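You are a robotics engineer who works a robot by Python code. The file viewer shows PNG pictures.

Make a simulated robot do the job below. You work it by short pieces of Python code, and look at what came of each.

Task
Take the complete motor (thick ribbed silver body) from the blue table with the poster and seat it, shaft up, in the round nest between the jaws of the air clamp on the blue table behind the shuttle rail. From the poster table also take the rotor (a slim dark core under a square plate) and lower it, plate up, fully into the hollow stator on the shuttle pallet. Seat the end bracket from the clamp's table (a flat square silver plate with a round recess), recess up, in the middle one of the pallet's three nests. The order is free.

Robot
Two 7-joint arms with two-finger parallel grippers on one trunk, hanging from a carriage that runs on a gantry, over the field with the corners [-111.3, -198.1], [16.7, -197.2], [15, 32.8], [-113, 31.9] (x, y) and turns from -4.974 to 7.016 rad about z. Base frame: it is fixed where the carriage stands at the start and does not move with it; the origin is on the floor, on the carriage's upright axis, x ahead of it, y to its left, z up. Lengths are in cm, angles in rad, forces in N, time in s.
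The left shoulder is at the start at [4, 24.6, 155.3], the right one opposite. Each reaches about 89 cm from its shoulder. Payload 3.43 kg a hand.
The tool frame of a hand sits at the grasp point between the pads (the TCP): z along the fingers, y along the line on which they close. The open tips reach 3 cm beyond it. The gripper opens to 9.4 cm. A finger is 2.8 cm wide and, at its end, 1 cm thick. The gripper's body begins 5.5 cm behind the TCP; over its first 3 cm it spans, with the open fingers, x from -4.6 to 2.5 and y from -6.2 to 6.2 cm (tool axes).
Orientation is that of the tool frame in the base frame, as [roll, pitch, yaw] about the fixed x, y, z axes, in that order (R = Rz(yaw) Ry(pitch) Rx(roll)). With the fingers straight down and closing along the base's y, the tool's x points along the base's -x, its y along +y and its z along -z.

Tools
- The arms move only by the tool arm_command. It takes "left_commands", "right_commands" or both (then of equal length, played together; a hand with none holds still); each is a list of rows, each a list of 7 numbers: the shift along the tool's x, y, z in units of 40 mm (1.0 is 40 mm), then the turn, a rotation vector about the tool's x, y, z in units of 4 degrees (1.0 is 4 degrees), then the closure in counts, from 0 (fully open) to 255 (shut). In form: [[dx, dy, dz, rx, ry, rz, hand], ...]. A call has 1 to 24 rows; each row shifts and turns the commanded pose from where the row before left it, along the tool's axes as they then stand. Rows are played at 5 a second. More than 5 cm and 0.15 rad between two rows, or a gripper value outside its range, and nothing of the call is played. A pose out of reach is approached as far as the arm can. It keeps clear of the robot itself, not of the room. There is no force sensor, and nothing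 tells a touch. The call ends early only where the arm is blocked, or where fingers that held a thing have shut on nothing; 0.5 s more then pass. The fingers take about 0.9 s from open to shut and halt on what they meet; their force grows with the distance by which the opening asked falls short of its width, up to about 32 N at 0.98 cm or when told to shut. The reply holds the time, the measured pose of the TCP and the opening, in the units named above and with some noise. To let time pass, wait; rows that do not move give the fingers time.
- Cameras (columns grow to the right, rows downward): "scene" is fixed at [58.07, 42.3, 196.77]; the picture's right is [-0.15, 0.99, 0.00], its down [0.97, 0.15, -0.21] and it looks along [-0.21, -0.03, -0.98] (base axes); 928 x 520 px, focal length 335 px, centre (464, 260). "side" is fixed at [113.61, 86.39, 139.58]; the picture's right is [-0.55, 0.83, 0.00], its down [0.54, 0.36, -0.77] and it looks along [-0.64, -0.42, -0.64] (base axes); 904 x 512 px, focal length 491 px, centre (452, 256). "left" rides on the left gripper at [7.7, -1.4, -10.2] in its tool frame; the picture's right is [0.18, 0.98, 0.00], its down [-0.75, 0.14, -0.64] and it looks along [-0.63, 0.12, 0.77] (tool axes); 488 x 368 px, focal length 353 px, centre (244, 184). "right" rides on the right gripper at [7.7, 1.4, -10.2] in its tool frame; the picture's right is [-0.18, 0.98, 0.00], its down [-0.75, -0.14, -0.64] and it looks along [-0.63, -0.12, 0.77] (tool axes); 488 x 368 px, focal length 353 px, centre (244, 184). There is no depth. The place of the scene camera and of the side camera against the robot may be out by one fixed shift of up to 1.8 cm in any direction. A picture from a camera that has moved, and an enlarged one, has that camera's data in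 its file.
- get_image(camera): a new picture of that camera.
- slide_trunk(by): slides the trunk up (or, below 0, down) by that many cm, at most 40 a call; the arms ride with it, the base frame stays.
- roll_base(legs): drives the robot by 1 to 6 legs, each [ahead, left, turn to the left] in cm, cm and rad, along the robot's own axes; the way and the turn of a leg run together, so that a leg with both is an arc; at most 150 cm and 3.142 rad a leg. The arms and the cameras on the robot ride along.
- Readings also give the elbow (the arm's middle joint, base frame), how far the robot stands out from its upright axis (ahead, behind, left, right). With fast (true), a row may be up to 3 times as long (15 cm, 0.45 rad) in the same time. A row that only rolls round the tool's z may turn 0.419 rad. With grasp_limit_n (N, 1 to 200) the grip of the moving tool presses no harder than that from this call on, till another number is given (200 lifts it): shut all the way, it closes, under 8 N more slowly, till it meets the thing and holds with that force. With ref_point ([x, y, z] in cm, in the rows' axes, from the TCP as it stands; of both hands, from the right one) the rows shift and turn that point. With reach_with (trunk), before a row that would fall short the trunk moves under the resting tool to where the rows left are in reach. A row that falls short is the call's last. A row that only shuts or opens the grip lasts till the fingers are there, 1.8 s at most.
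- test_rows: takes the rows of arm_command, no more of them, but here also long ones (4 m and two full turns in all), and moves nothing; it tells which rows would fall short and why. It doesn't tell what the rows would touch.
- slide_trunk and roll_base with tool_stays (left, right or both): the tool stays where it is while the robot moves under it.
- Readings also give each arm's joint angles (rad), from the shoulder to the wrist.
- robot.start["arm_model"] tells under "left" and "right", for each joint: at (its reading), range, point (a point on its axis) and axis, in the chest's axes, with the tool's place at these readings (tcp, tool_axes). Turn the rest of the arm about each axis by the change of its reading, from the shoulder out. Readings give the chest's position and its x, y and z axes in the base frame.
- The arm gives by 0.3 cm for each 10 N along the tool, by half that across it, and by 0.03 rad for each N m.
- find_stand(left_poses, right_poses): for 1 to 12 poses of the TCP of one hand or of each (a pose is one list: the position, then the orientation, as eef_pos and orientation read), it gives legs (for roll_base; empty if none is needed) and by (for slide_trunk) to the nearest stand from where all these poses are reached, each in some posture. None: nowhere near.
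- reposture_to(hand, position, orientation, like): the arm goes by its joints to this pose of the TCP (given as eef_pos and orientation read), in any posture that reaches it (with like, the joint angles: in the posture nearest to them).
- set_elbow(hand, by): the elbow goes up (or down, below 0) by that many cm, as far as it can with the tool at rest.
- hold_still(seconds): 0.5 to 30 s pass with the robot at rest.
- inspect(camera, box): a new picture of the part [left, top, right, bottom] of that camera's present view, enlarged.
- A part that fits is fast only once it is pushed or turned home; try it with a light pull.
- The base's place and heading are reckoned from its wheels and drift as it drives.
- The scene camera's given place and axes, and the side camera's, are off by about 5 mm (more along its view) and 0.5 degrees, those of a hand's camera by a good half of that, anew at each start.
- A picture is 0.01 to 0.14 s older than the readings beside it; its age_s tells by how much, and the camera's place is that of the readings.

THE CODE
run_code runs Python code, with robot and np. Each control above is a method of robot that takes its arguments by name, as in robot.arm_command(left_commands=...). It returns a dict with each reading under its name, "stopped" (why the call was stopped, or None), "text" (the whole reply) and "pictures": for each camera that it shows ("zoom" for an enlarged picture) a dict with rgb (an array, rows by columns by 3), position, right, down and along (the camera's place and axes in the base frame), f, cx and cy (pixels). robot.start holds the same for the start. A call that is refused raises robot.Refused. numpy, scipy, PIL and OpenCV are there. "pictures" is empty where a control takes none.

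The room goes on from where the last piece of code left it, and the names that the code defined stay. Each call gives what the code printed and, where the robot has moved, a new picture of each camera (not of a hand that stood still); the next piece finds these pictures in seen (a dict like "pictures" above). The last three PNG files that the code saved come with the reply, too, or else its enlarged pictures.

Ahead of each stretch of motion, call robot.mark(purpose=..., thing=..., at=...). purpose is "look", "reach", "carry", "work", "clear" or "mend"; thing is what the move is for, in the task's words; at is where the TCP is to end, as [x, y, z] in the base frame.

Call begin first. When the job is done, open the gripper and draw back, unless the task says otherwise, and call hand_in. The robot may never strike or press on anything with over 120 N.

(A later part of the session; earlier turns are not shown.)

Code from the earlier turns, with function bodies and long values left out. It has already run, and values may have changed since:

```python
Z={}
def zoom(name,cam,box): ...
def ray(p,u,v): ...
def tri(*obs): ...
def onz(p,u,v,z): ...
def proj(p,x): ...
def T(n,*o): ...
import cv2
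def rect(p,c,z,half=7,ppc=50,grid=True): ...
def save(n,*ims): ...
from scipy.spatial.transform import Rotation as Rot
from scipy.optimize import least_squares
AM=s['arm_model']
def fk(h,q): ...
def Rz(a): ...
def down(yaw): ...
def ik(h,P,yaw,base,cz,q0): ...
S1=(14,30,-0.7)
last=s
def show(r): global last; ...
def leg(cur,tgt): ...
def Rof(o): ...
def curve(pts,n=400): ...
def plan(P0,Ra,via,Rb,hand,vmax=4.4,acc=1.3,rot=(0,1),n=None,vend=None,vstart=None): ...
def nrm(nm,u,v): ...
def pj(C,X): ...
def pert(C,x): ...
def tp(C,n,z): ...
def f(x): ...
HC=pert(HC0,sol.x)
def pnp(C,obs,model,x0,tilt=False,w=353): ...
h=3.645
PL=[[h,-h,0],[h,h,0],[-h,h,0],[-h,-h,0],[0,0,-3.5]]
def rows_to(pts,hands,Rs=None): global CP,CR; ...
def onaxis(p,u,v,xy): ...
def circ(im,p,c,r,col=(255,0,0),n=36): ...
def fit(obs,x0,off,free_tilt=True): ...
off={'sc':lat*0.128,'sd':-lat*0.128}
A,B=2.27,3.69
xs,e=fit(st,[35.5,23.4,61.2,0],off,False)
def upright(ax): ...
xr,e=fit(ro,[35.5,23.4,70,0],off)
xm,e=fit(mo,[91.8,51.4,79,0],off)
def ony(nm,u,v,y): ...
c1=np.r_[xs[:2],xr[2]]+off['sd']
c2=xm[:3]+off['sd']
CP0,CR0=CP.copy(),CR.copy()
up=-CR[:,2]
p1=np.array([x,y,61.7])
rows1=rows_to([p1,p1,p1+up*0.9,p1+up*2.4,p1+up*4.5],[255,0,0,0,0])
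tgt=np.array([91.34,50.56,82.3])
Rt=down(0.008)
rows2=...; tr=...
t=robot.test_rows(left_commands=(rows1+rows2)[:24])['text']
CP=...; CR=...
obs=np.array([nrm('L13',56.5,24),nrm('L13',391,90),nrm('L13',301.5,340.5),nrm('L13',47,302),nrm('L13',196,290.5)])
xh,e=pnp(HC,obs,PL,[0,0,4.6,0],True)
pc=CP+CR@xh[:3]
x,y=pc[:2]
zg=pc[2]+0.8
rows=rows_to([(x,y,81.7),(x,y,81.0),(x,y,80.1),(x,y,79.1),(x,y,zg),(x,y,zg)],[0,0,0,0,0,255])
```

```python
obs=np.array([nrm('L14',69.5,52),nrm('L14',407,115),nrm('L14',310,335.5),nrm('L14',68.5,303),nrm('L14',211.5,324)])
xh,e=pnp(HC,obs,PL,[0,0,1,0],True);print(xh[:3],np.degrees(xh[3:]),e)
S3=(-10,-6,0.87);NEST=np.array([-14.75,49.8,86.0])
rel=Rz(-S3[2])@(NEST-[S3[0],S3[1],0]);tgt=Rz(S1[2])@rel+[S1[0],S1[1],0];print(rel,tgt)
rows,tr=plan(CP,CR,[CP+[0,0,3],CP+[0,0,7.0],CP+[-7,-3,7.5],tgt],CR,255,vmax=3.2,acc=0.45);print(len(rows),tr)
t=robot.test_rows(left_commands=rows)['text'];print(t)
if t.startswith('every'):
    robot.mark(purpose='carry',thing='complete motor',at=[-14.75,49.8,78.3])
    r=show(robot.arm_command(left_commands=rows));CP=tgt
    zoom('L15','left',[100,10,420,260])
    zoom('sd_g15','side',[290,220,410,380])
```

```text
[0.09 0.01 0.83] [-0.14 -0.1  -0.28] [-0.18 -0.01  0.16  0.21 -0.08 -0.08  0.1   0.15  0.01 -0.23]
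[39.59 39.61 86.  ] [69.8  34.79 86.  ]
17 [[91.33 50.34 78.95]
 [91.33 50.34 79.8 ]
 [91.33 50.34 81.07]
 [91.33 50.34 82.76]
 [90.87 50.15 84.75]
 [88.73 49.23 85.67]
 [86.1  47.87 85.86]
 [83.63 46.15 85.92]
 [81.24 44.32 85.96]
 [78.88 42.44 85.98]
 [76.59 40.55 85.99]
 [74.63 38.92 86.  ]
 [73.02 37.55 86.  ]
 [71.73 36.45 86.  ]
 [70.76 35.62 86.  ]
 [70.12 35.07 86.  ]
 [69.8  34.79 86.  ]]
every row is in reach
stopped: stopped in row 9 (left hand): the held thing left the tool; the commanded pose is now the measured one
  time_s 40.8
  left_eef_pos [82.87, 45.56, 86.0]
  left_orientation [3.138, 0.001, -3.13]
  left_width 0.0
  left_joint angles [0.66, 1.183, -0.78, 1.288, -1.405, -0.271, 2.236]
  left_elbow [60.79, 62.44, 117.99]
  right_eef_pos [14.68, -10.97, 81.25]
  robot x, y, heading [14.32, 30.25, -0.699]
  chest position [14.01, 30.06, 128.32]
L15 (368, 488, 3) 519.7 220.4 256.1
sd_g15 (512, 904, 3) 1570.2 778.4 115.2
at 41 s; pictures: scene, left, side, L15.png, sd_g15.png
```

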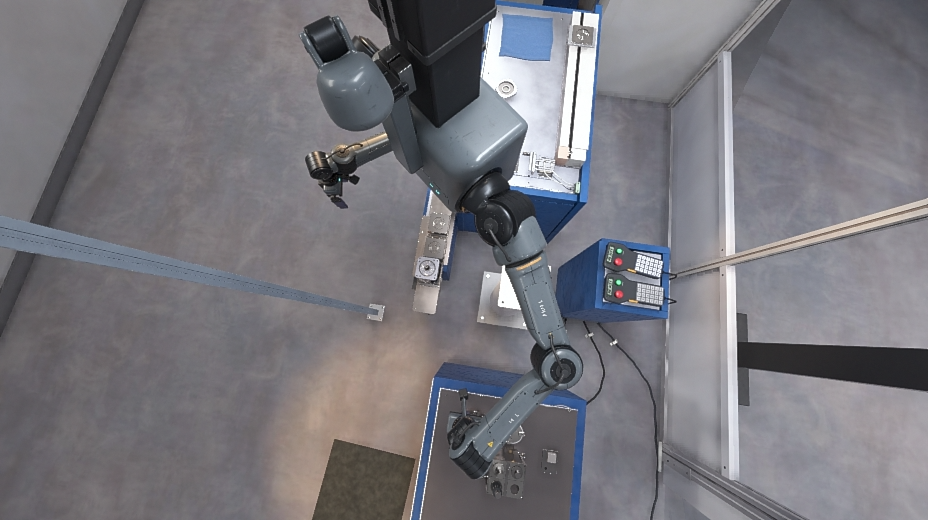

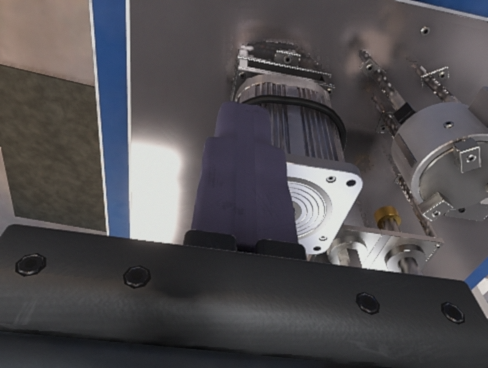

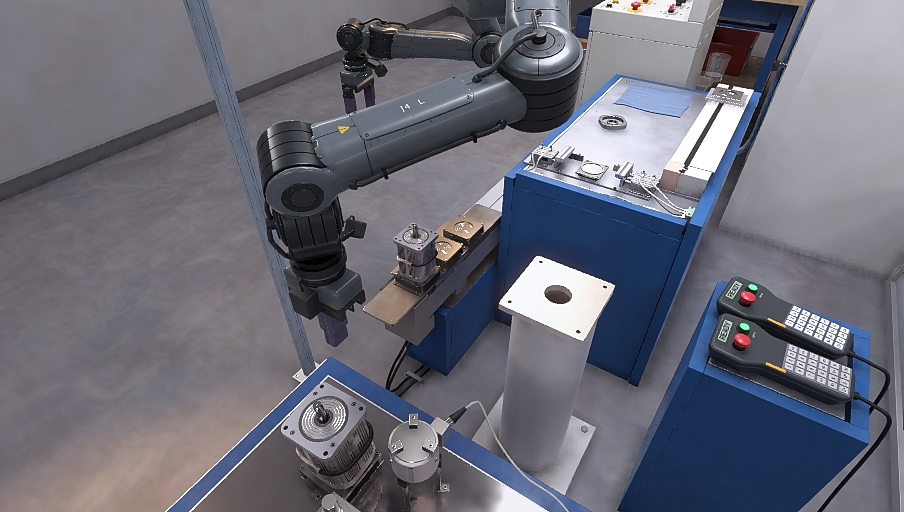

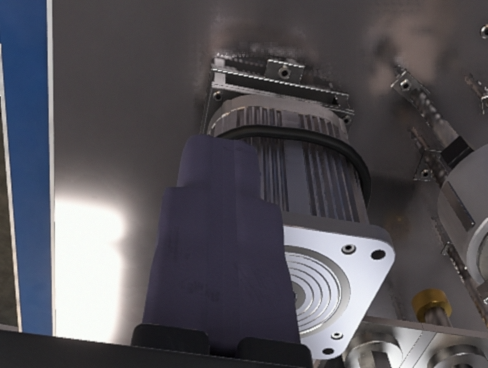

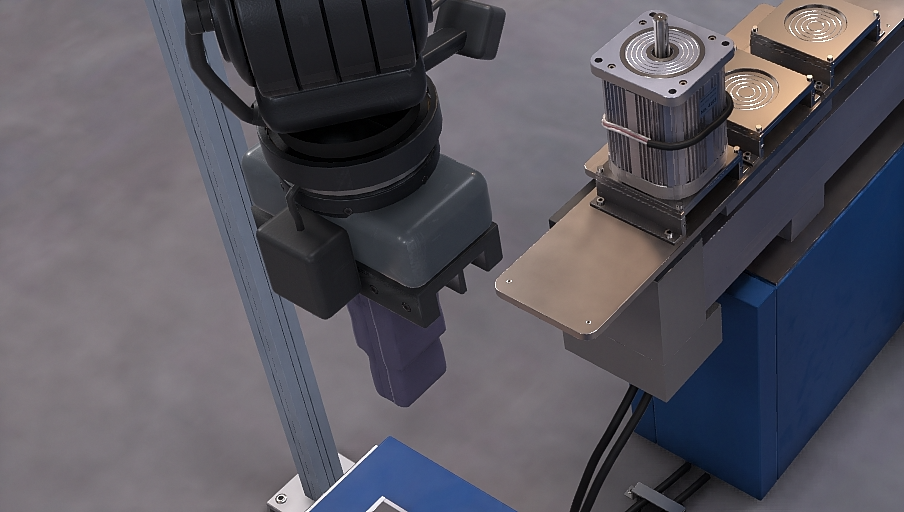

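```python
print(last['text'])
zoom('sd_m16','side',[272,368,398,505])
zoom('sd_m16b','side',[300,440,390,500])
zoom('L16','left',[220,30,400,270])
```

```text
time_s: 40.8
left_eef_pos: [82.87, 45.56, 86.0]
left_orientation: [3.138, 0.001, -3.13]
left_width: 0.0
left_joint angles: [0.66, 1.183, -0.78, 1.288, -1.405, -0.271, 2.236]
left_elbow: [60.79, 62.44, 117.99]
right_eef_pos: [14.68, -10.97, 81.25]
right_orientation: [3.14, -0.003, 1.796]
right_width: 9.41
right_joint angles: [-0.452, -0.084, 0.206, 2.218, 0.101, -1.765, 0.325]
right_elbow: [-6.57, 17.94, 96.49]
left joints allow a turn about the tool's z of: [5.236, -0.698]
trunk travel left (down, up): [-43.6, 34.5]
robot x, y, heading: [14.32, 30.25, -0.699]
stands out: [47.8, 14.8, 63.5, 36.8]
chest position: [14.01, 30.06, 128.32]
chest axes: [[0.7646, -0.6445, 0.0001], [0.6445, 0.7646, 0.0001], [-0.0001, 0.0, 1.0]]
stopped in row 9 (left hand): the held thing left the tool; the commanded pose is now the measured one
sd_m16 (512, 904, 3) 1833.8 889.3 -418.6
sd_m16b (512, 904, 3) 4187.2 1365.1 -1570.1
L16 (368, 488, 3) 541.3 142.8 236.1
at 41 s; pictures: sd_m16.png, sd_m16b.png, L16.png
```

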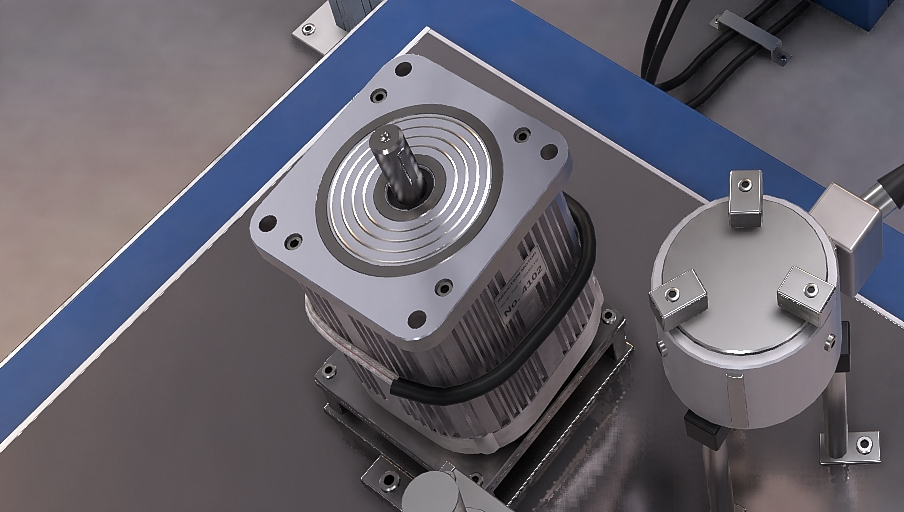

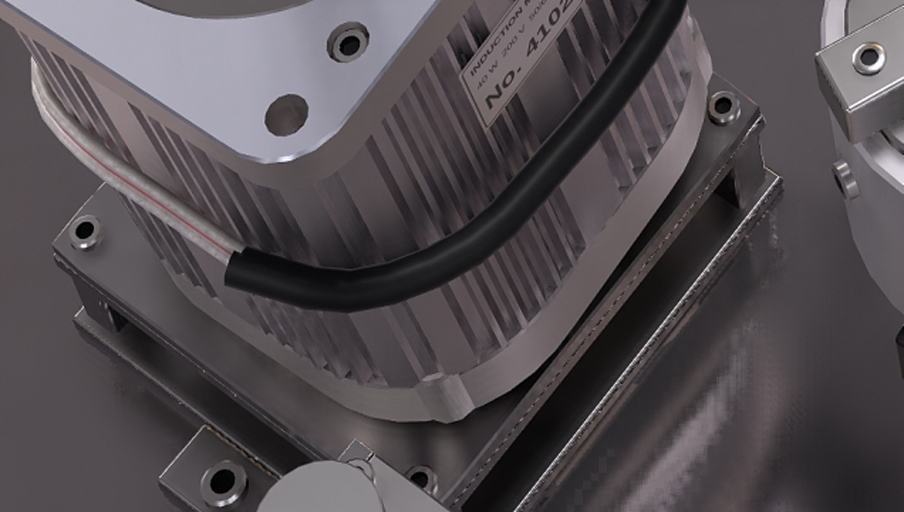

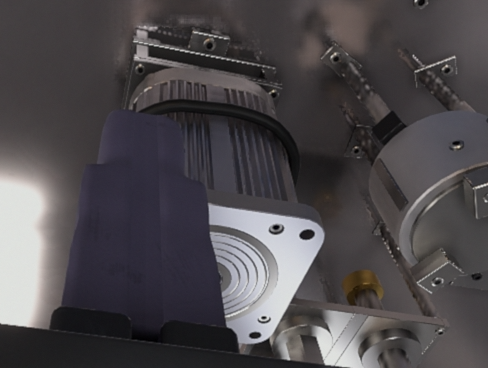

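```python
def handview(nm,P,R,shift):
    p=dict(Z[nm]);M=R@HC[1];p.update(position=np.array(P)+R@HC[0]+shift,right=M[:,0],down=M[:,1],along=M[:,2]);Z['hv'+nm]=p;return 'hv'+nm
off['hv']=np.zeros(3)
CP=np.array(last['left_eef_pos']);CR=Rof(last['left_orientation'])
SHM=xm[:3]-[91.33,50.36,77.68];print(SHM)
n=handview('L16',CP,CR,SHM)
print('check base screw',proj(n,[87.8,55.37,67.37]),'(275,94)')
mo=[('sd_m16',403,69,(-h,-h,0)),('sd_m16',268,223.5,(h,-h,0)),('sd_m16',417,319.5,(h,h,0)),('sd_m16',548.5,151.5,(-h,h,0)),('sd_m16',385,139,(0,0,3.5)),('sd_m16',378.5,95.5,(-A,-B,0)),('sd_m16',293,241.5,(B,-A,0)),('sd_m16',444,287.5,(A,B,0)),('sd_m16',522,135,(-B,A,0))]
x1,e=fit(mo,[91.8,51.4,79,0],off);print('motor',x1[:3],np.degrees(x1[3:]),e)
mo+=[(n,306.5,234.5,(-h,h,0)),(n,255,335,(h,h,0)),(n,276,229,(-B,A,0)),(n,263.5,319,(A,B,0)),('sd_m16b',432,378,(3.36,3.52,-10.55)),('sd_m16b',485,128,(1.16,4.44,-4.2))]
x1,e=fit(mo,[91.8,51.4,79,0],off);print('motor',x1[:3],np.degrees(x1[3:]),e)
Rr=Rot.from_rotvec([x1[4],x1[5],0]).as_matrix();print(x1[:3]+Rr@[0,0,-12])
T('hexpost',('sc_motor',421,371),('sd_m2',418,496))
T('holder jaw',('sc_m2',532,193),('sd_m16',745,184))
```

```text
[0.51 1.01 1.26]
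check base screw [271.79  93.71] (275,94)
motor [92.24 51.18 79.2 ] [2.16 1.46 5.14] [ 0.36 -0.77 -0.35 -0.33 -0.24  0.83  0.61  1.03 -0.11 -1.1  -0.67  0.41  1.58  0.64  0.12 -0.45 -1.35 -0.27  0.    0.  ]
motor [92.26 51.31 79.35] [2.4  0.24 4.29] [ 1.59 -1.56 -0.19 -2.18  3.51  1.89  4.54  3.27  6.47 -1.41  0.39 -0.63  2.44 -0.64  3.96  0.81  2.12  1.43 -1.57  0.12 -3.09  1.02 -5.33  3.28
  0.56  1.02  2.02  0.52  3.19 -0.16  0.    0.  ]
[91.37 51.36 67.38]
hexpost [100.09  60.18  80.21] [0.12, 0.12]
holder jaw [85.26 61.35 79.14] [0.16, 0.16]
at 41 s; pictures: none, as the robot has not moved
```

```python
Rmot=Rot.from_rotvec(np.radians([0.8,4.6,0])).as_matrix();Rt=Rmot@down(np.radians(2.3));upm=Rmot[:,2]
pc=np.array([91.74,50.30,78.04]);tgt=pc+upm*4.8
rows,tr=plan(CP,CR,[(89.5,48.8,86.3),pc+upm*8.2,tgt],Rt,0,vmax=2.0,acc=0.8,rot=(0,.8));print(len(rows),tr)
t=robot.test_rows(left_commands=rows)['text'];print(t)
if t.startswith('every'):
    robot.mark(purpose='mend',thing='complete motor',at=list(map(float,pc)))
    r=show(robot.arm_command(left_commands=rows));CP,CR=tgt,Rt;print(CP,Rot.from_matrix(CR).as_euler('xyz').tolist())
    zoom('L17','left',[130,0,390,200])
    zoom('sd_g17','side',[260,310,400,490])
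```

```text
9 [[83.51 45.87 86.03]
 [84.78 46.49 86.08]
 [86.37 47.27 86.15]
 [87.96 48.05 86.21]
 [89.56 48.82 86.25]
 [91.15 49.59 86.23]
 [92.08 50.1  84.94]
 [92.16 50.21 83.53]
 [92.12 50.23 82.82]]
every row is in reach
stopped: None
  time_s 43.4
  left_eef_pos [92.05, 50.24, 82.77]
  left_orientation [3.123, -0.08, -3.104]
  left_width 9.37
  left_joint angles [1.25, 0.763, -2.162, 0.314, -1.091, 0.674, 2.072]
  left_elbow [65.48, 46.99, 118.45]
  right_eef_pos [14.66, -10.95, 81.24]
  robot x, y, heading [14.32, 30.25, -0.699]
  chest position [14.0, 30.07, 128.33]
[92.12 50.23 82.82] [3.1243828649596006, -0.07965619642537813, -3.1007642680829637]
L17 (368, 488, 3) 649.6 214.6 338.6
sd_g17 (512, 904, 3) 1395.7 799.0 -153.6
at 43 s; pictures: scene, left, side, L17.png, sd_g17.png
```

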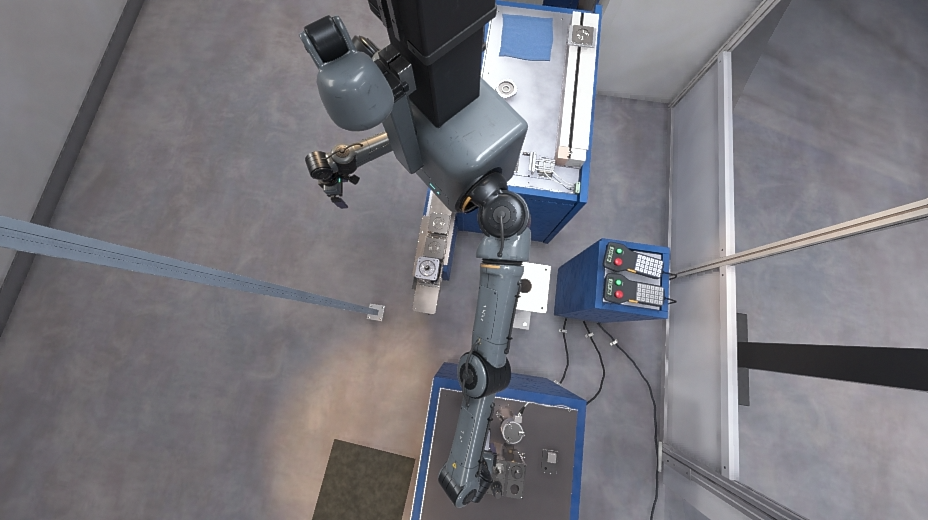

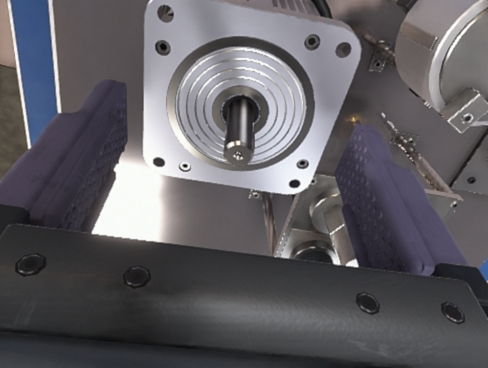

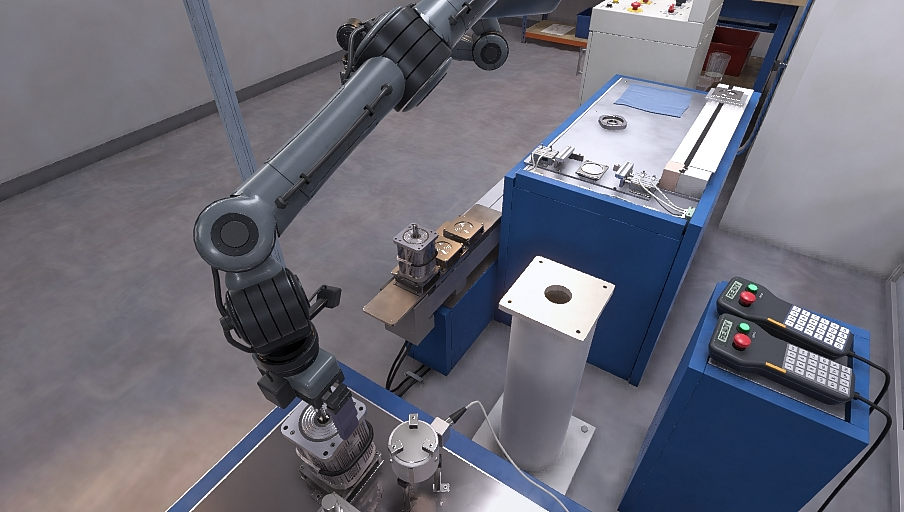

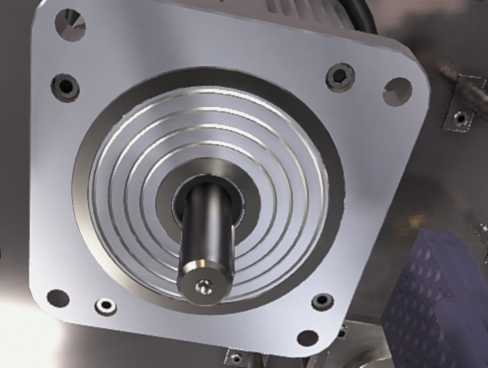

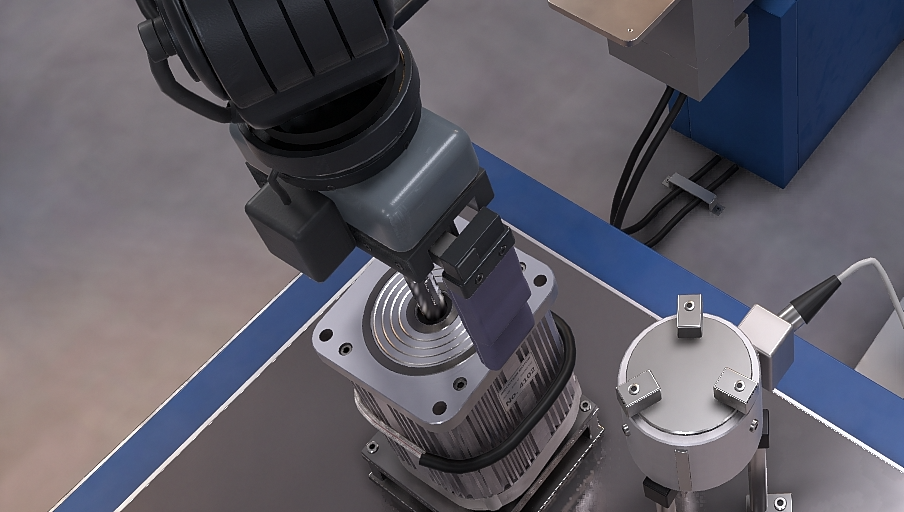

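```python
obs=np.array([nrm('L17',70,25.5),nrm('L17',397,91.5),nrm('L17',307.5,338),nrm('L17',58,298),nrm('L17',204,288.5)])
xh,e=pnp(HC,obs,PL,[0,0,4.6,0],True);print(xh[:3],np.degrees(xh[3:]),e)
pc=CP+CR@xh[:3];print(pc)
Rt=CR@Rot.from_rotvec([xh[4],xh[5],0]).as_matrix()@Rz(xh[3]);print(Rt[:,2]*100)
rows,tr=plan(CP,CR,[pc],Rt,0,n=5)
print(robot.test_rows(left_commands=rows)['text'])
q=np.array(last['left_joint angles']);t,R,pts=fk('left',q)
for p in pts+[t]:print(Rz(-.7)@p+[14,30,128.3])
```

```text
[-0.06  0.01  4.85] [-0.08 -0.64  0.21] [-0.34  0.1   0.33  0.4   0.01 -0.21  0.    0.12  0.02 -0.42]
[91.79 50.31 77.99]
[ -8.42   2.49 -99.61]
every row is in reach
[ 28.22  40.67 128.3 ]
[ 32.92  46.25 128.3 ]
[ 42.77  47.14 125.98]
[ 65.45  47.02 118.35]
[ 91.89  45.43 107.9 ]
[ 93.57  49.88 101.71]
[93.13 49.96 96.23]
[92.04 50.18 82.77]
at 43 s; pictures: scene, side
```

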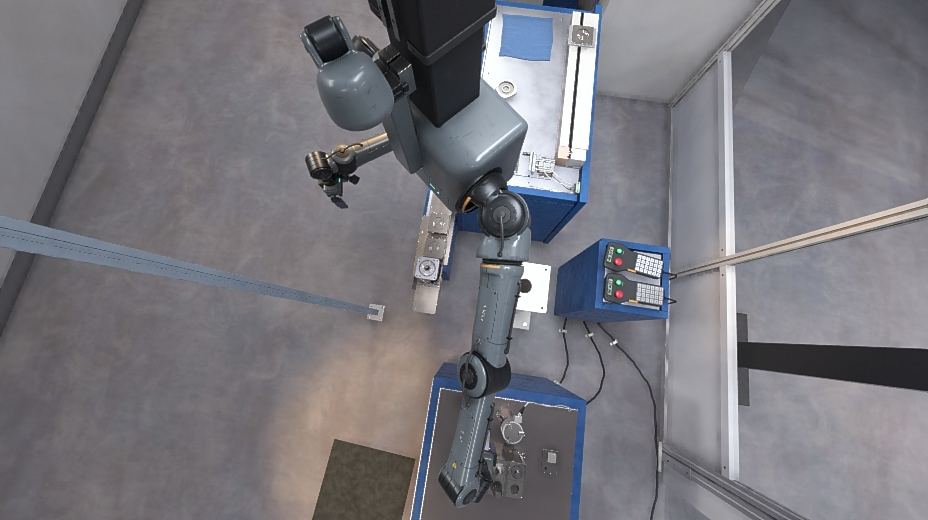

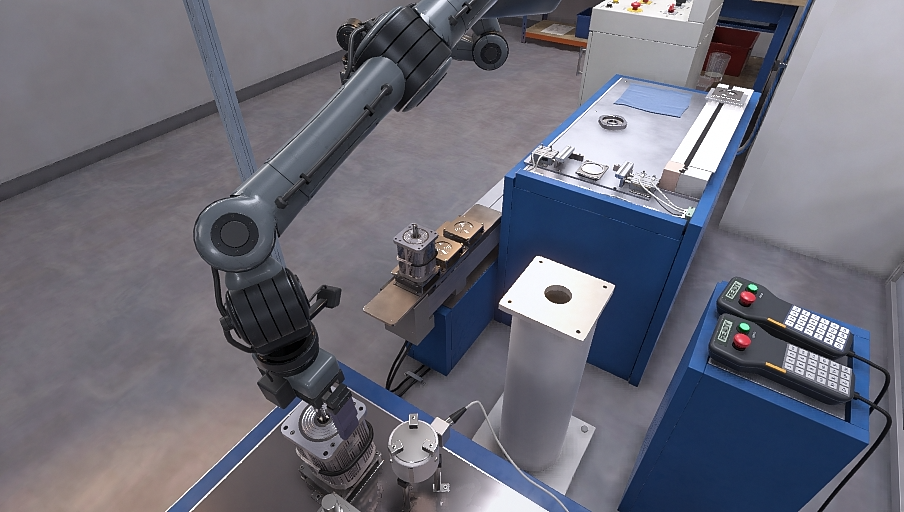

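```python
robot.mark(purpose='mend',thing='complete motor',at=list(map(float,CP)))
r=show(robot.set_elbow(hand='left',by=-14.5));print(r['text'].splitlines()[-1])
zoom('L18','left',[130,0,390,200])
```

```text
stopped: None
  time_s 44.3
  left_eef_pos [92.04, 50.19, 82.79]
  left_orientation [3.125, -0.078, -3.102]
  left_width 9.37
  left_joint angles [1.168, 0.654, -2.253, 0.089, -1.096, 0.848, 2.044]
  left_elbow [64.37, 44.23, 115.42]
  right_eef_pos [14.63, -11.0, 81.25]
  robot x, y, heading [14.32, 30.25, -0.699]
  chest position [14.0, 30.09, 128.43]
chest axes: [[0.7646, -0.6445, -0.0001], [0.6445, 0.7646, -0.0002], [0.0002, 0.0001, 1.0]]
L18 (368, 488, 3) 649.6 214.6 338.6
at 44 s; pictures: scene, side, L18.png
```

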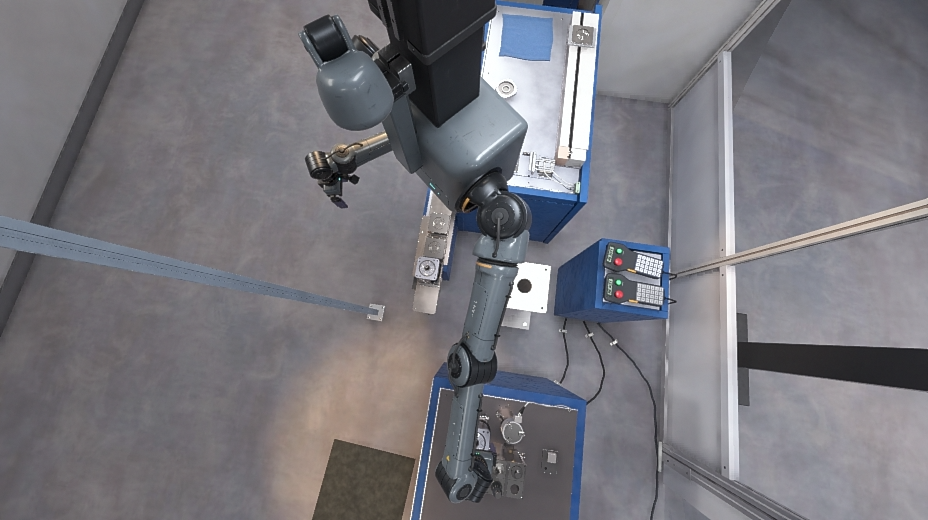

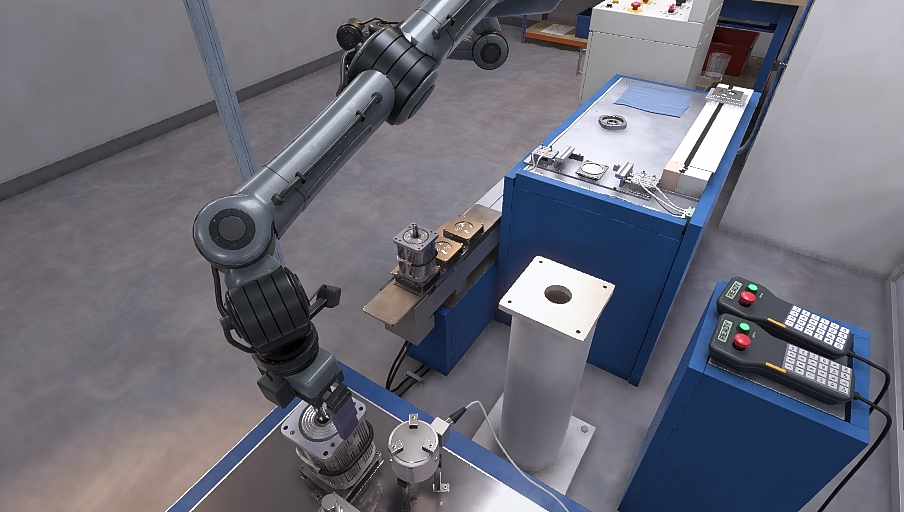

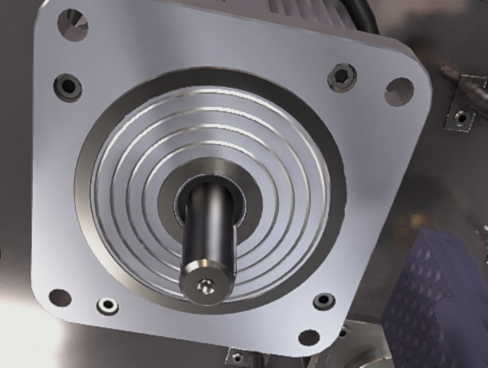

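```python
lo,hi=np.array(AM['left']['range']).T
def ikR(P,R,base,cz,q0,fix=None,w=0.05):
    Rb=Rz(base[2]);p=Rb.T@(np.array(P)-[base[0],base[1],cz]);R=Rb.T@R
    def f(q):
        t,Rr,_=fk('left',q);e=np.r_[t-p,30*Rot.from_matrix(Rr@R.T).as_rotvec(),w*(q-q0)]
        return np.r_[e,30*(q[fix[0]]-fix[1])] if fix else e
    r=least_squares(f,np.clip(q0,lo+.001,hi-.001),bounds=(lo,hi));e=Rb@fk('left',r.x)[2][3]+[base[0],base[1],cz]
    return r.x,np.linalg.norm(r.fun[:6]),e
for P in (CP,pc):
    q=np.array(last['left_joint angles'])
    for j6 in np.arange(0.85,-1.7,-0.15):
        q,e,el=ikR(P,CR,S1,128.3,q,(5,j6));print(q,round(e,2),el)
    print()
qa=np.array(last['left_joint angles']);qb=ikR(CP,CR,S1,128.3,np.array([0.49,0.45,0.7,0.9,0,-1.55,-0.15]),(4,0.0))[0];print(qb)
for u in np.linspace(0,1,11):
    t,R,_=fk('left',qa+(qb-qa)*u);print(Rz(-.7)@t+[14,30,128.3],(Rz(-.7)@R)[:,2])
```

```text
[ 1.17  0.66 -2.26  0.1  -1.09  0.85  2.05] 0.0 [ 64.39  44.39 115.49]
[ 1.24  0.75 -2.17  0.28 -1.09  0.7   2.06] 0.0 [ 65.33  46.58 117.95]
[ 1.25  0.81 -2.04  0.36 -1.14  0.55  2.03] 0.41 [ 65.6   48.16 119.02]
[ 1.22  0.81 -1.83  0.32 -1.22  0.4   1.91] 0.79 [ 65.49  48.16 118.65]
[ 1.18  0.81 -1.64  0.27 -1.27  0.25  1.81] 1.06 [ 65.42  48.16 118.42]
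[ 1.16  0.81 -1.45  0.23 -1.31  0.1   1.73] 1.24 [ 65.39  48.16 118.3 ]
[ 1.13  0.81 -1.27  0.19 -1.33 -0.05  1.64] 1.35 [ 65.38  48.16 118.28]
[ 1.12  0.8  -1.09  0.15 -1.33 -0.2   1.56] 1.39 [ 65.4   48.16 118.35]
[ 1.1   0.79 -0.91  0.1  -1.32 -0.35  1.48] 1.36 [ 65.46  48.16 118.53]
[ 1.1   0.79 -0.74  0.05 -1.28 -0.5   1.38] 1.24 [ 65.55  48.16 118.83]
[ 1.08  0.79 -0.56  0.03 -1.24 -0.65  1.29] 1.01 [ 65.53  48.67 118.91]
[ 1.06  0.79 -0.38  0.03 -1.19 -0.8   1.2 ] 0.67 [ 65.43  49.34 118.76]
[ 1.03  0.79 -0.2   0.03 -1.1  -0.95  1.08] 0.17 [ 65.3   49.9  118.51]
[ 0.92  0.79  0.02  0.18 -1.1  -1.1   1.07] 0.0 [ 64.34  51.35 116.29]
[ 0.81  0.76  0.24  0.31 -1.08 -1.25  1.03] 0.0 [ 63.18  52.08 113.88]
[ 0.71  0.71  0.44  0.45 -1.01 -1.4   0.94] 0.0 [ 61.85  51.97 111.32]
[ 0.63  0.61  0.62  0.63 -0.82 -1.55  0.72] 0.0 [ 59.98  50.8  108.18]

[ 1.16  0.72 -2.39  0.31 -0.77  0.85  2.38] 0.0 [ 64.42  46.75 115.45]
[ 1.2   0.78 -2.28  0.42 -0.85  0.7   2.3 ] 0.66 [ 65.01  48.17 117.14]
[ 1.16  0.79 -2.03  0.37 -1.01  0.55  2.11] 1.27 [ 64.81  48.17 116.58]
[ 1.12  0.79 -1.81  0.32 -1.1   0.4   1.97] 1.71 [ 64.67  48.17 116.22]
[ 1.08  0.79 -1.6   0.27 -1.17  0.25  1.85] 2.01 [ 64.58  48.17 115.99]
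[ 1.05  0.79 -1.4   0.23 -1.21  0.1   1.74] 2.22 [ 64.54  48.17 115.87]
[ 1.03  0.78 -1.21  0.19 -1.23 -0.05  1.64] 2.33 [ 64.53  48.17 115.85]
[ 1.01  0.78 -1.02  0.15 -1.23 -0.2   1.54] 2.36 [ 64.55  48.17 115.92]
[ 1.    0.77 -0.84  0.1  -1.21 -0.35  1.44] 2.3 [ 64.62  48.17 116.08]
[ 1.    0.76 -0.65  0.05 -1.17 -0.5   1.32] 2.14 [ 64.73  48.17 116.38]
[ 0.98  0.76 -0.46  0.03 -1.12 -0.65  1.21] 1.84 [ 64.71  48.68 116.43]
[ 0.96  0.76 -0.27  0.03 -1.04 -0.81  1.08] 1.4 [ 64.59  49.3  116.24]
[ 0.93  0.75 -0.07  0.03 -0.91 -0.95  0.92] 0.74 [ 64.43  49.75 115.94]
[ 0.88  0.74  0.12  0.1  -0.79 -1.1   0.76] 0.0 [ 63.87  50.3  114.75]
[ 0.73  0.7   0.33  0.31 -0.77 -1.25  0.74] 0.0 [ 62.    51.22 111.34]
[ 0.62  0.61  0.52  0.51 -0.59 -1.4   0.54] 0.0 [ 59.91  50.63 108.05]
[ 0.56  0.48  0.61  0.74 -0.   -1.54 -0.01] 0.7 [ 57.44  47.99 104.77]

[ 0.56  0.48  0.61  0.85  0.   -1.65 -0.01]
[92.07 50.13 82.76] [-0.08  0.02 -1.  ]
[91.94 44.66 77.49] [-0.   -0.05 -1.  ]
[92.48 38.41 74.21] [ 0.11 -0.13 -0.99]
[93.82 32.49 73.19] [ 0.24 -0.19 -0.95]
[95.92 28.17 74.2 ] [ 0.38 -0.2  -0.9 ]
[98.38 26.46 76.54] [ 0.49 -0.16 -0.86]
[100.51  27.81  79.26] [ 0.54 -0.06 -0.84]
[101.43  31.93  81.46] [ 0.5   0.06 -0.87]
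[100.43  37.87  82.67] [ 0.36  0.15 -0.92]
[97.22 44.35 82.95] [ 0.15  0.14 -0.98]
[92.12 50.23 82.82] [-0.08  0.01 -1.  ]
at 44 s; pictures: none, as the robot has not moved
```

```python
obs=np.array([nrm('L18',73,25.5),nrm('L18',399,92),nrm('L18',309,337.5),nrm('L18',60,297.5),nrm('L18',206,288)])
xh,e=pnp(HC,obs,PL,[0,0,4.6,0],True);print(xh[:3],np.degrees(xh[3:]),e)
pc=CP+CR@xh[:3];print(pc)
robot.mark(purpose='mend',thing='complete motor',at=list(map(float,pc)))
r=show(robot.slide_trunk(by=-4.9));CP=CP+[0,0,-4.9]
zoom('L19','left',[100,20,420,270])
```

```text
[-0.06  0.06  4.89] [-0.03 -0.74  0.25] [-0.35  0.13  0.3   0.32 -0.04 -0.1   0.03  0.02  0.07 -0.38]
[91.79 50.37 77.95]
stopped: None
  time_s 45.4
  left_eef_pos [92.21, 50.35, 78.44]
  left_orientation [3.119, -0.077, -3.102]
  left_width 9.43
  left_joint angles [1.176, 0.653, -2.251, 0.08, -1.119, 0.843, 2.025]
  left_elbow [64.48, 43.95, 110.86]
  right_eef_pos [14.86, -10.93, 76.43]
  robot x, y, heading [14.31, 30.25, -0.699]
  chest position [14.08, 30.04, 123.35]
L19 (368, 488, 3) 519.7 220.4 241.4
at 45 s; pictures: scene, right, left, side, L19.png
```

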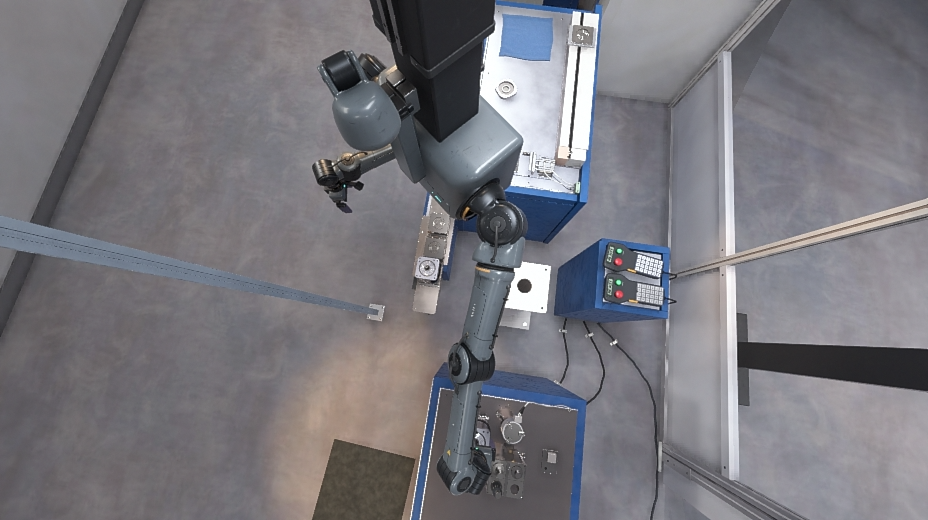

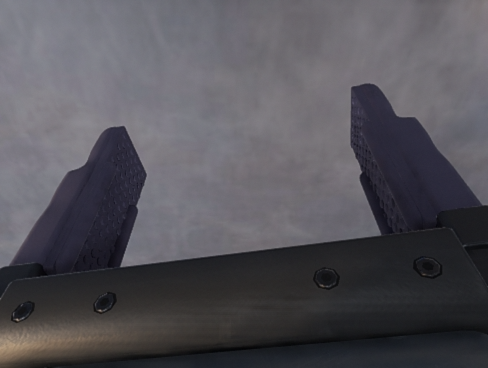

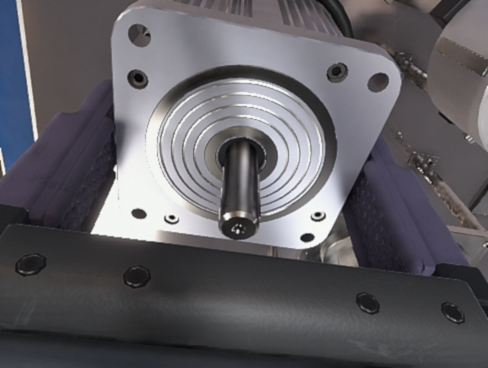

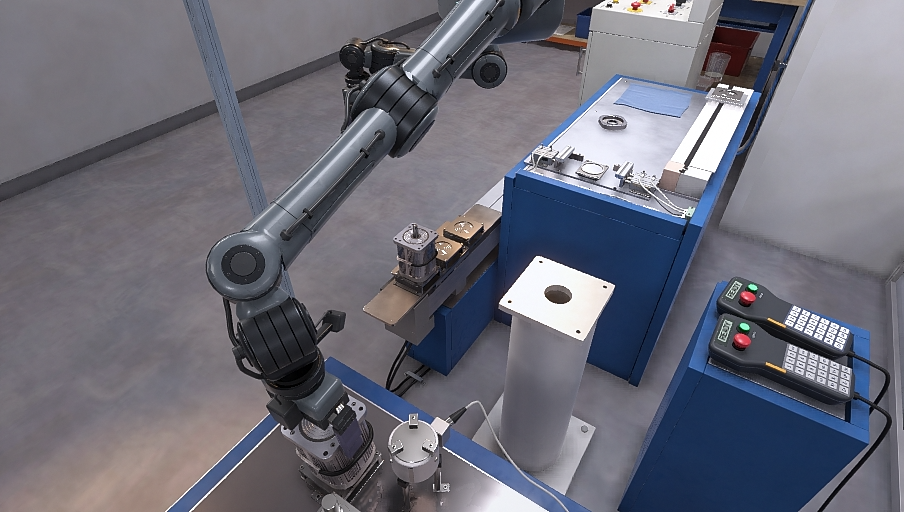

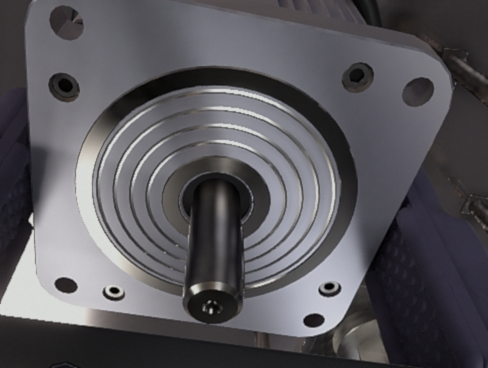

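```python
obs=np.array([nrm('L19',67,22.5),nrm('L19',418,92),nrm('L19',314.5,320),nrm('L19',66,285),nrm('L19',212,307)])
xh,e=pnp(HC,obs,PL,[0,0,1,0],True);print(xh[:3],np.degrees(xh[3:]),e)
zoom('L19a','left',[60,70,160,220])
zoom('L19b','left',[310,110,420,260])
zoom('sd_g19','side',[272,368,398,505])
```

```text
[ 0.44 -0.    0.56] [ 0.02 -0.69 -0.09] [-0.2   0.11  0.15 -0.07 -0.36  0.24  0.22 -0.12  0.14 -0.11]
L19a (368, 488, 3) 866.2 572.7 279.7
L19b (368, 488, 3) 866.2 -52.9 181.5
sd_g19 (512, 904, 3) 1833.8 889.3 -418.6
at 45 s; pictures: L19a.png, L19b.png, sd_g19.png
```

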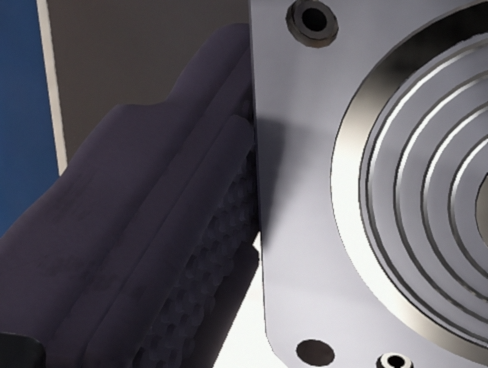

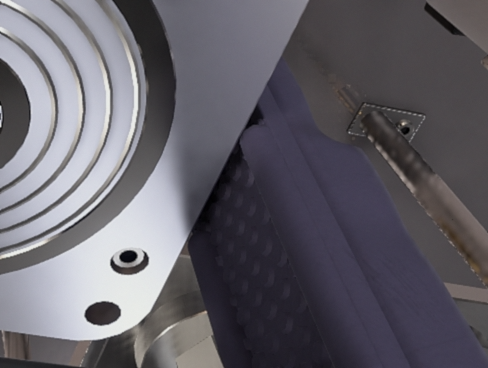

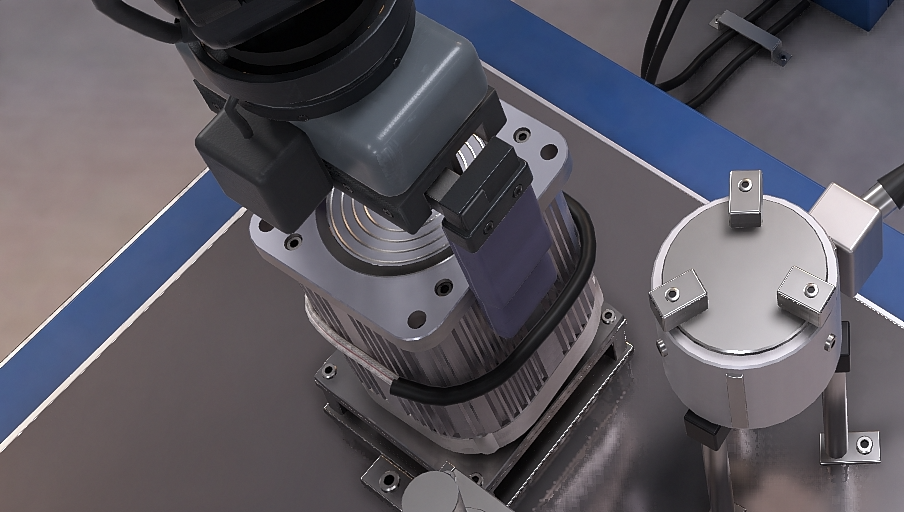

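```python
Pm=np.array(last['left_eef_pos']);Rm=Rof(last['left_orientation']);print(Pm+Rm@xh[:3],pc)
Rt=CR@Rot.from_rotvec([0,np.radians(-0.1),0]).as_matrix()@Rot.from_rotvec([np.radians(-0.5),0,0]).as_matrix()
tgt=pc-Rt[:,2]*1.15
P0=CP.copy()
rows=rows_to([P0+(tgt-P0)*[.3,.3,.6],tgt,tgt,tgt],[0,0,255,255],[Rt]*4)
robot.mark(purpose='mend',thing='complete motor',at=list(map(float,tgt)))
r=show(robot.arm_command(left_commands=rows,grasp_limit_n=200));print(CP)
zoom('L20','left',[100,10,420,260])
zoom('sd_g20','side',[272,368,398,505])
```

```text
[91.72 50.34 77.92] [91.79 50.37 77.95]
stopped: None
  time_s 47.2
  left_eef_pos [91.85, 50.21, 79.11]
  left_orientation [3.12, -0.079, -3.1]
  left_width 8.95
  left_joint angles [1.189, 0.654, -2.173, 0.059, -1.194, 0.778, 1.937]
  left_elbow [64.54, 44.25, 111.14]
  right_eef_pos [14.66, -11.1, 76.37]
  robot x, y, heading [14.32, 30.25, -0.699]
  chest position [14.1, 29.98, 123.32]
[91.88 50.34 79.1 ]
L20 (368, 488, 3) 519.7 220.4 256.1
sd_g20 (512, 904, 3) 1833.8 889.3 -418.6
at 47 s; pictures: scene, left, side, L20.png, sd_g20.png
```

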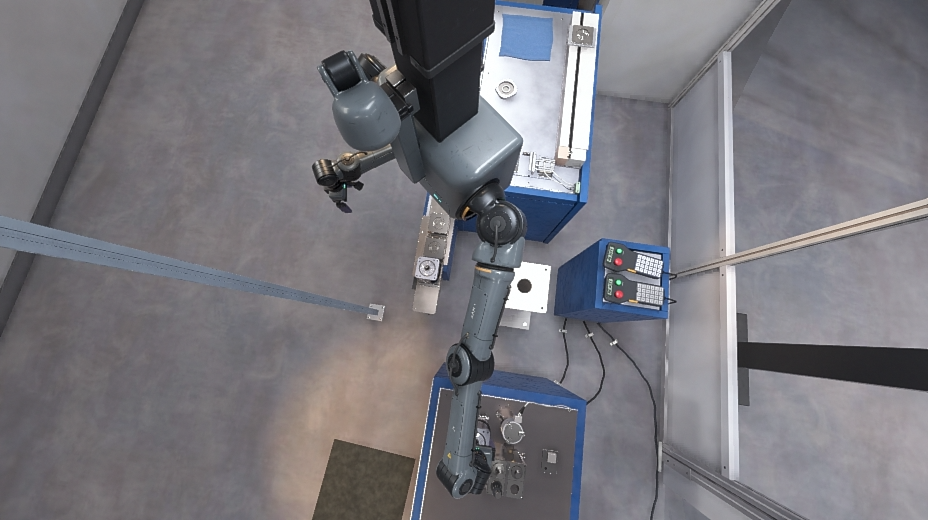

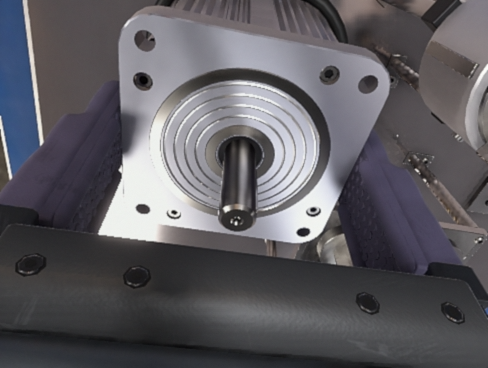

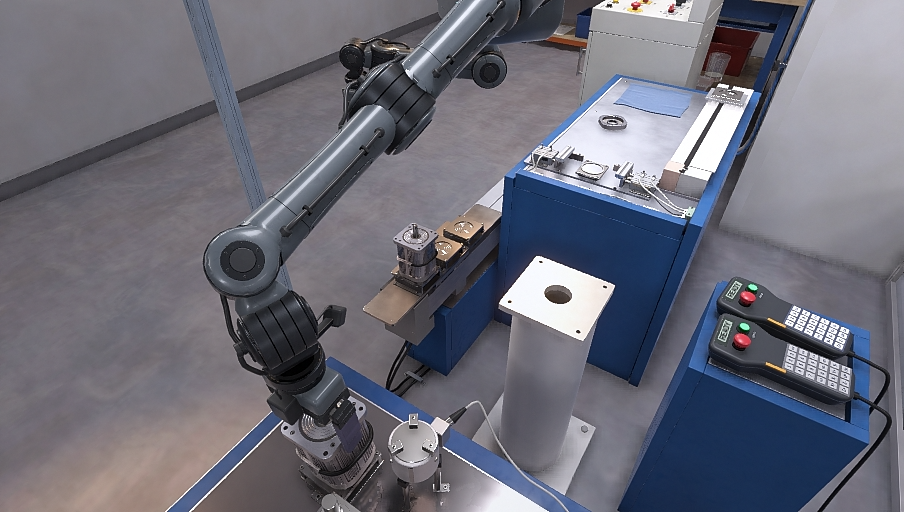

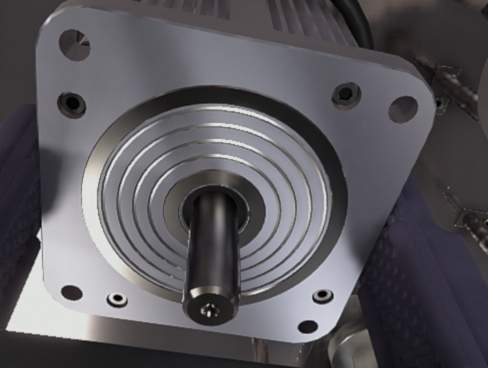

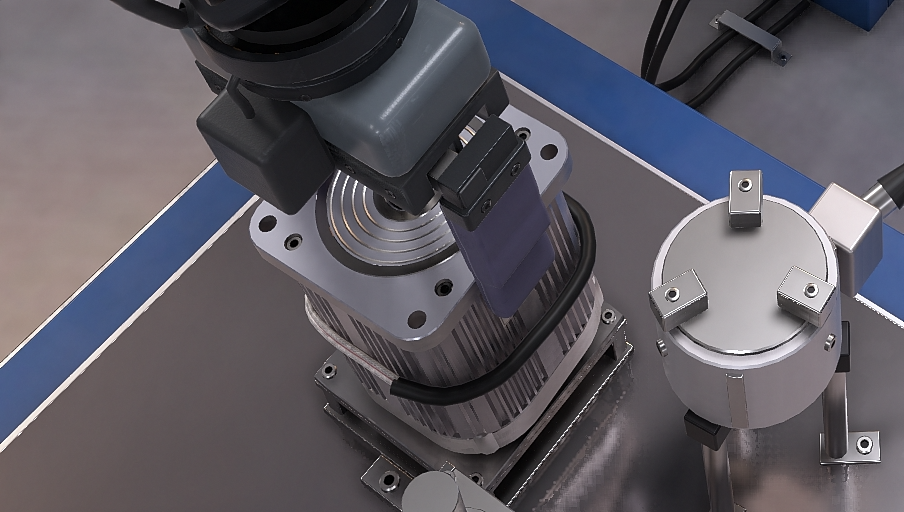

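```python
robot.mark(purpose='carry',thing='complete motor',at=[-14.75,49.8,78.6])
r=show(robot.slide_trunk(by=1.2));CP=CP+[0,0,1.2];print(CP)
zoom('L21','left',[100,10,420,260])
zoom('sd_g21','side',[272,368,398,505])
def track(a,b,pts,win=21):
    ga=cv2.cvtColor(Z[a]['rgb'],cv2.COLOR_RGB2GRAY);gb=cv2.cvtColor(Z[b]['rgb'],cv2.COLOR_RGB2GRAY);out=[]
    for u,v in pts:
        ui,vi=int(round(u)),int(round(v));w=win;m=30
        A_=cv2.copyMakeBorder(ga,80,80,80,80,cv2.BORDER_REPLICATE);B_=cv2.copyMakeBorder(gb,80,80,80,80,cv2.BORDER_REPLICATE)
        t=A_[80+vi-w:80+vi+w+1,80+ui-w:80+ui+w+1];im=B_[80+vi-w-m:80+vi+w+m+1,80+ui-w-m:80+ui+w+m+1]
        c=cv2.matchTemplate(im,t,cv2.TM_CCOEFF_NORMED);j,i=np.unravel_index(c.argmax(),c.shape);i=min(max(i,1),2*m-1);j=min(max(j,1),2*m-1)
        dx=(c[j,i-1]-c[j,i+1])/(2*(c[j,i-1]-2*c[j,i]+c[j,i+1]));dy=(c[j-1,i]-c[j+1,i])/(2*(c[j-1,i]-2*c[j,i]+c[j+1,i]))
        out.append((u+i-m+dx,v+j-m+dy))
    return np.array(out)
P20=np.array([(74.5,43.5),(403.5,108.5),(307.5,326.5),(72,292.5),(210,309.5)])
def inhand(nm):
    p=track('L20',nm,P20);x,e=pnp(HC,np.array([nrm(nm,*a) for a in p]),PL,[0,0,1,0],True);print(nm,x[:3],np.degrees(x[3:]),np.abs(e).max(),(p-P20).ravel());return x
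inhand('L20');inhand('L21')
```

```text
stopped: None
  time_s 48.1
  left_eef_pos [91.68, 50.11, 79.5]
  left_orientation [3.121, -0.078, -3.102]
  left_width 8.95
  left_joint angles [1.173, 0.651, -2.166, 0.056, -1.175, 0.778, 1.95]
  left_elbow [64.41, 44.02, 111.93]
  right_eef_pos [14.51, -10.99, 77.61]
  robot x, y, heading [14.32, 30.25, -0.699]
  chest position [13.72, 30.02, 124.59]
[91.88 50.34 80.3 ]
L21 (368, 488, 3) 519.7 220.4 256.1
sd_g21 (512, 904, 3) 1833.8 889.3 -418.6
L20 [0.1  0.   1.21] [ 0.07 -0.69 -0.2 ] 0.37288591974033364 [-0.    0.    0.01 -0.   -0.01  0.02 -0.    0.    0.    0.  ]
L21 [0.1  0.   1.22] [ 0.05 -0.7  -0.38] 0.3387668272740654 [ 0.17 -0.2  -0.21 -0.39  0.12  0.16 -0.06  0.19  0.07 -0.5 ]
at 48 s; pictures: scene, right, left, side, L21.png, sd_g21.png
```

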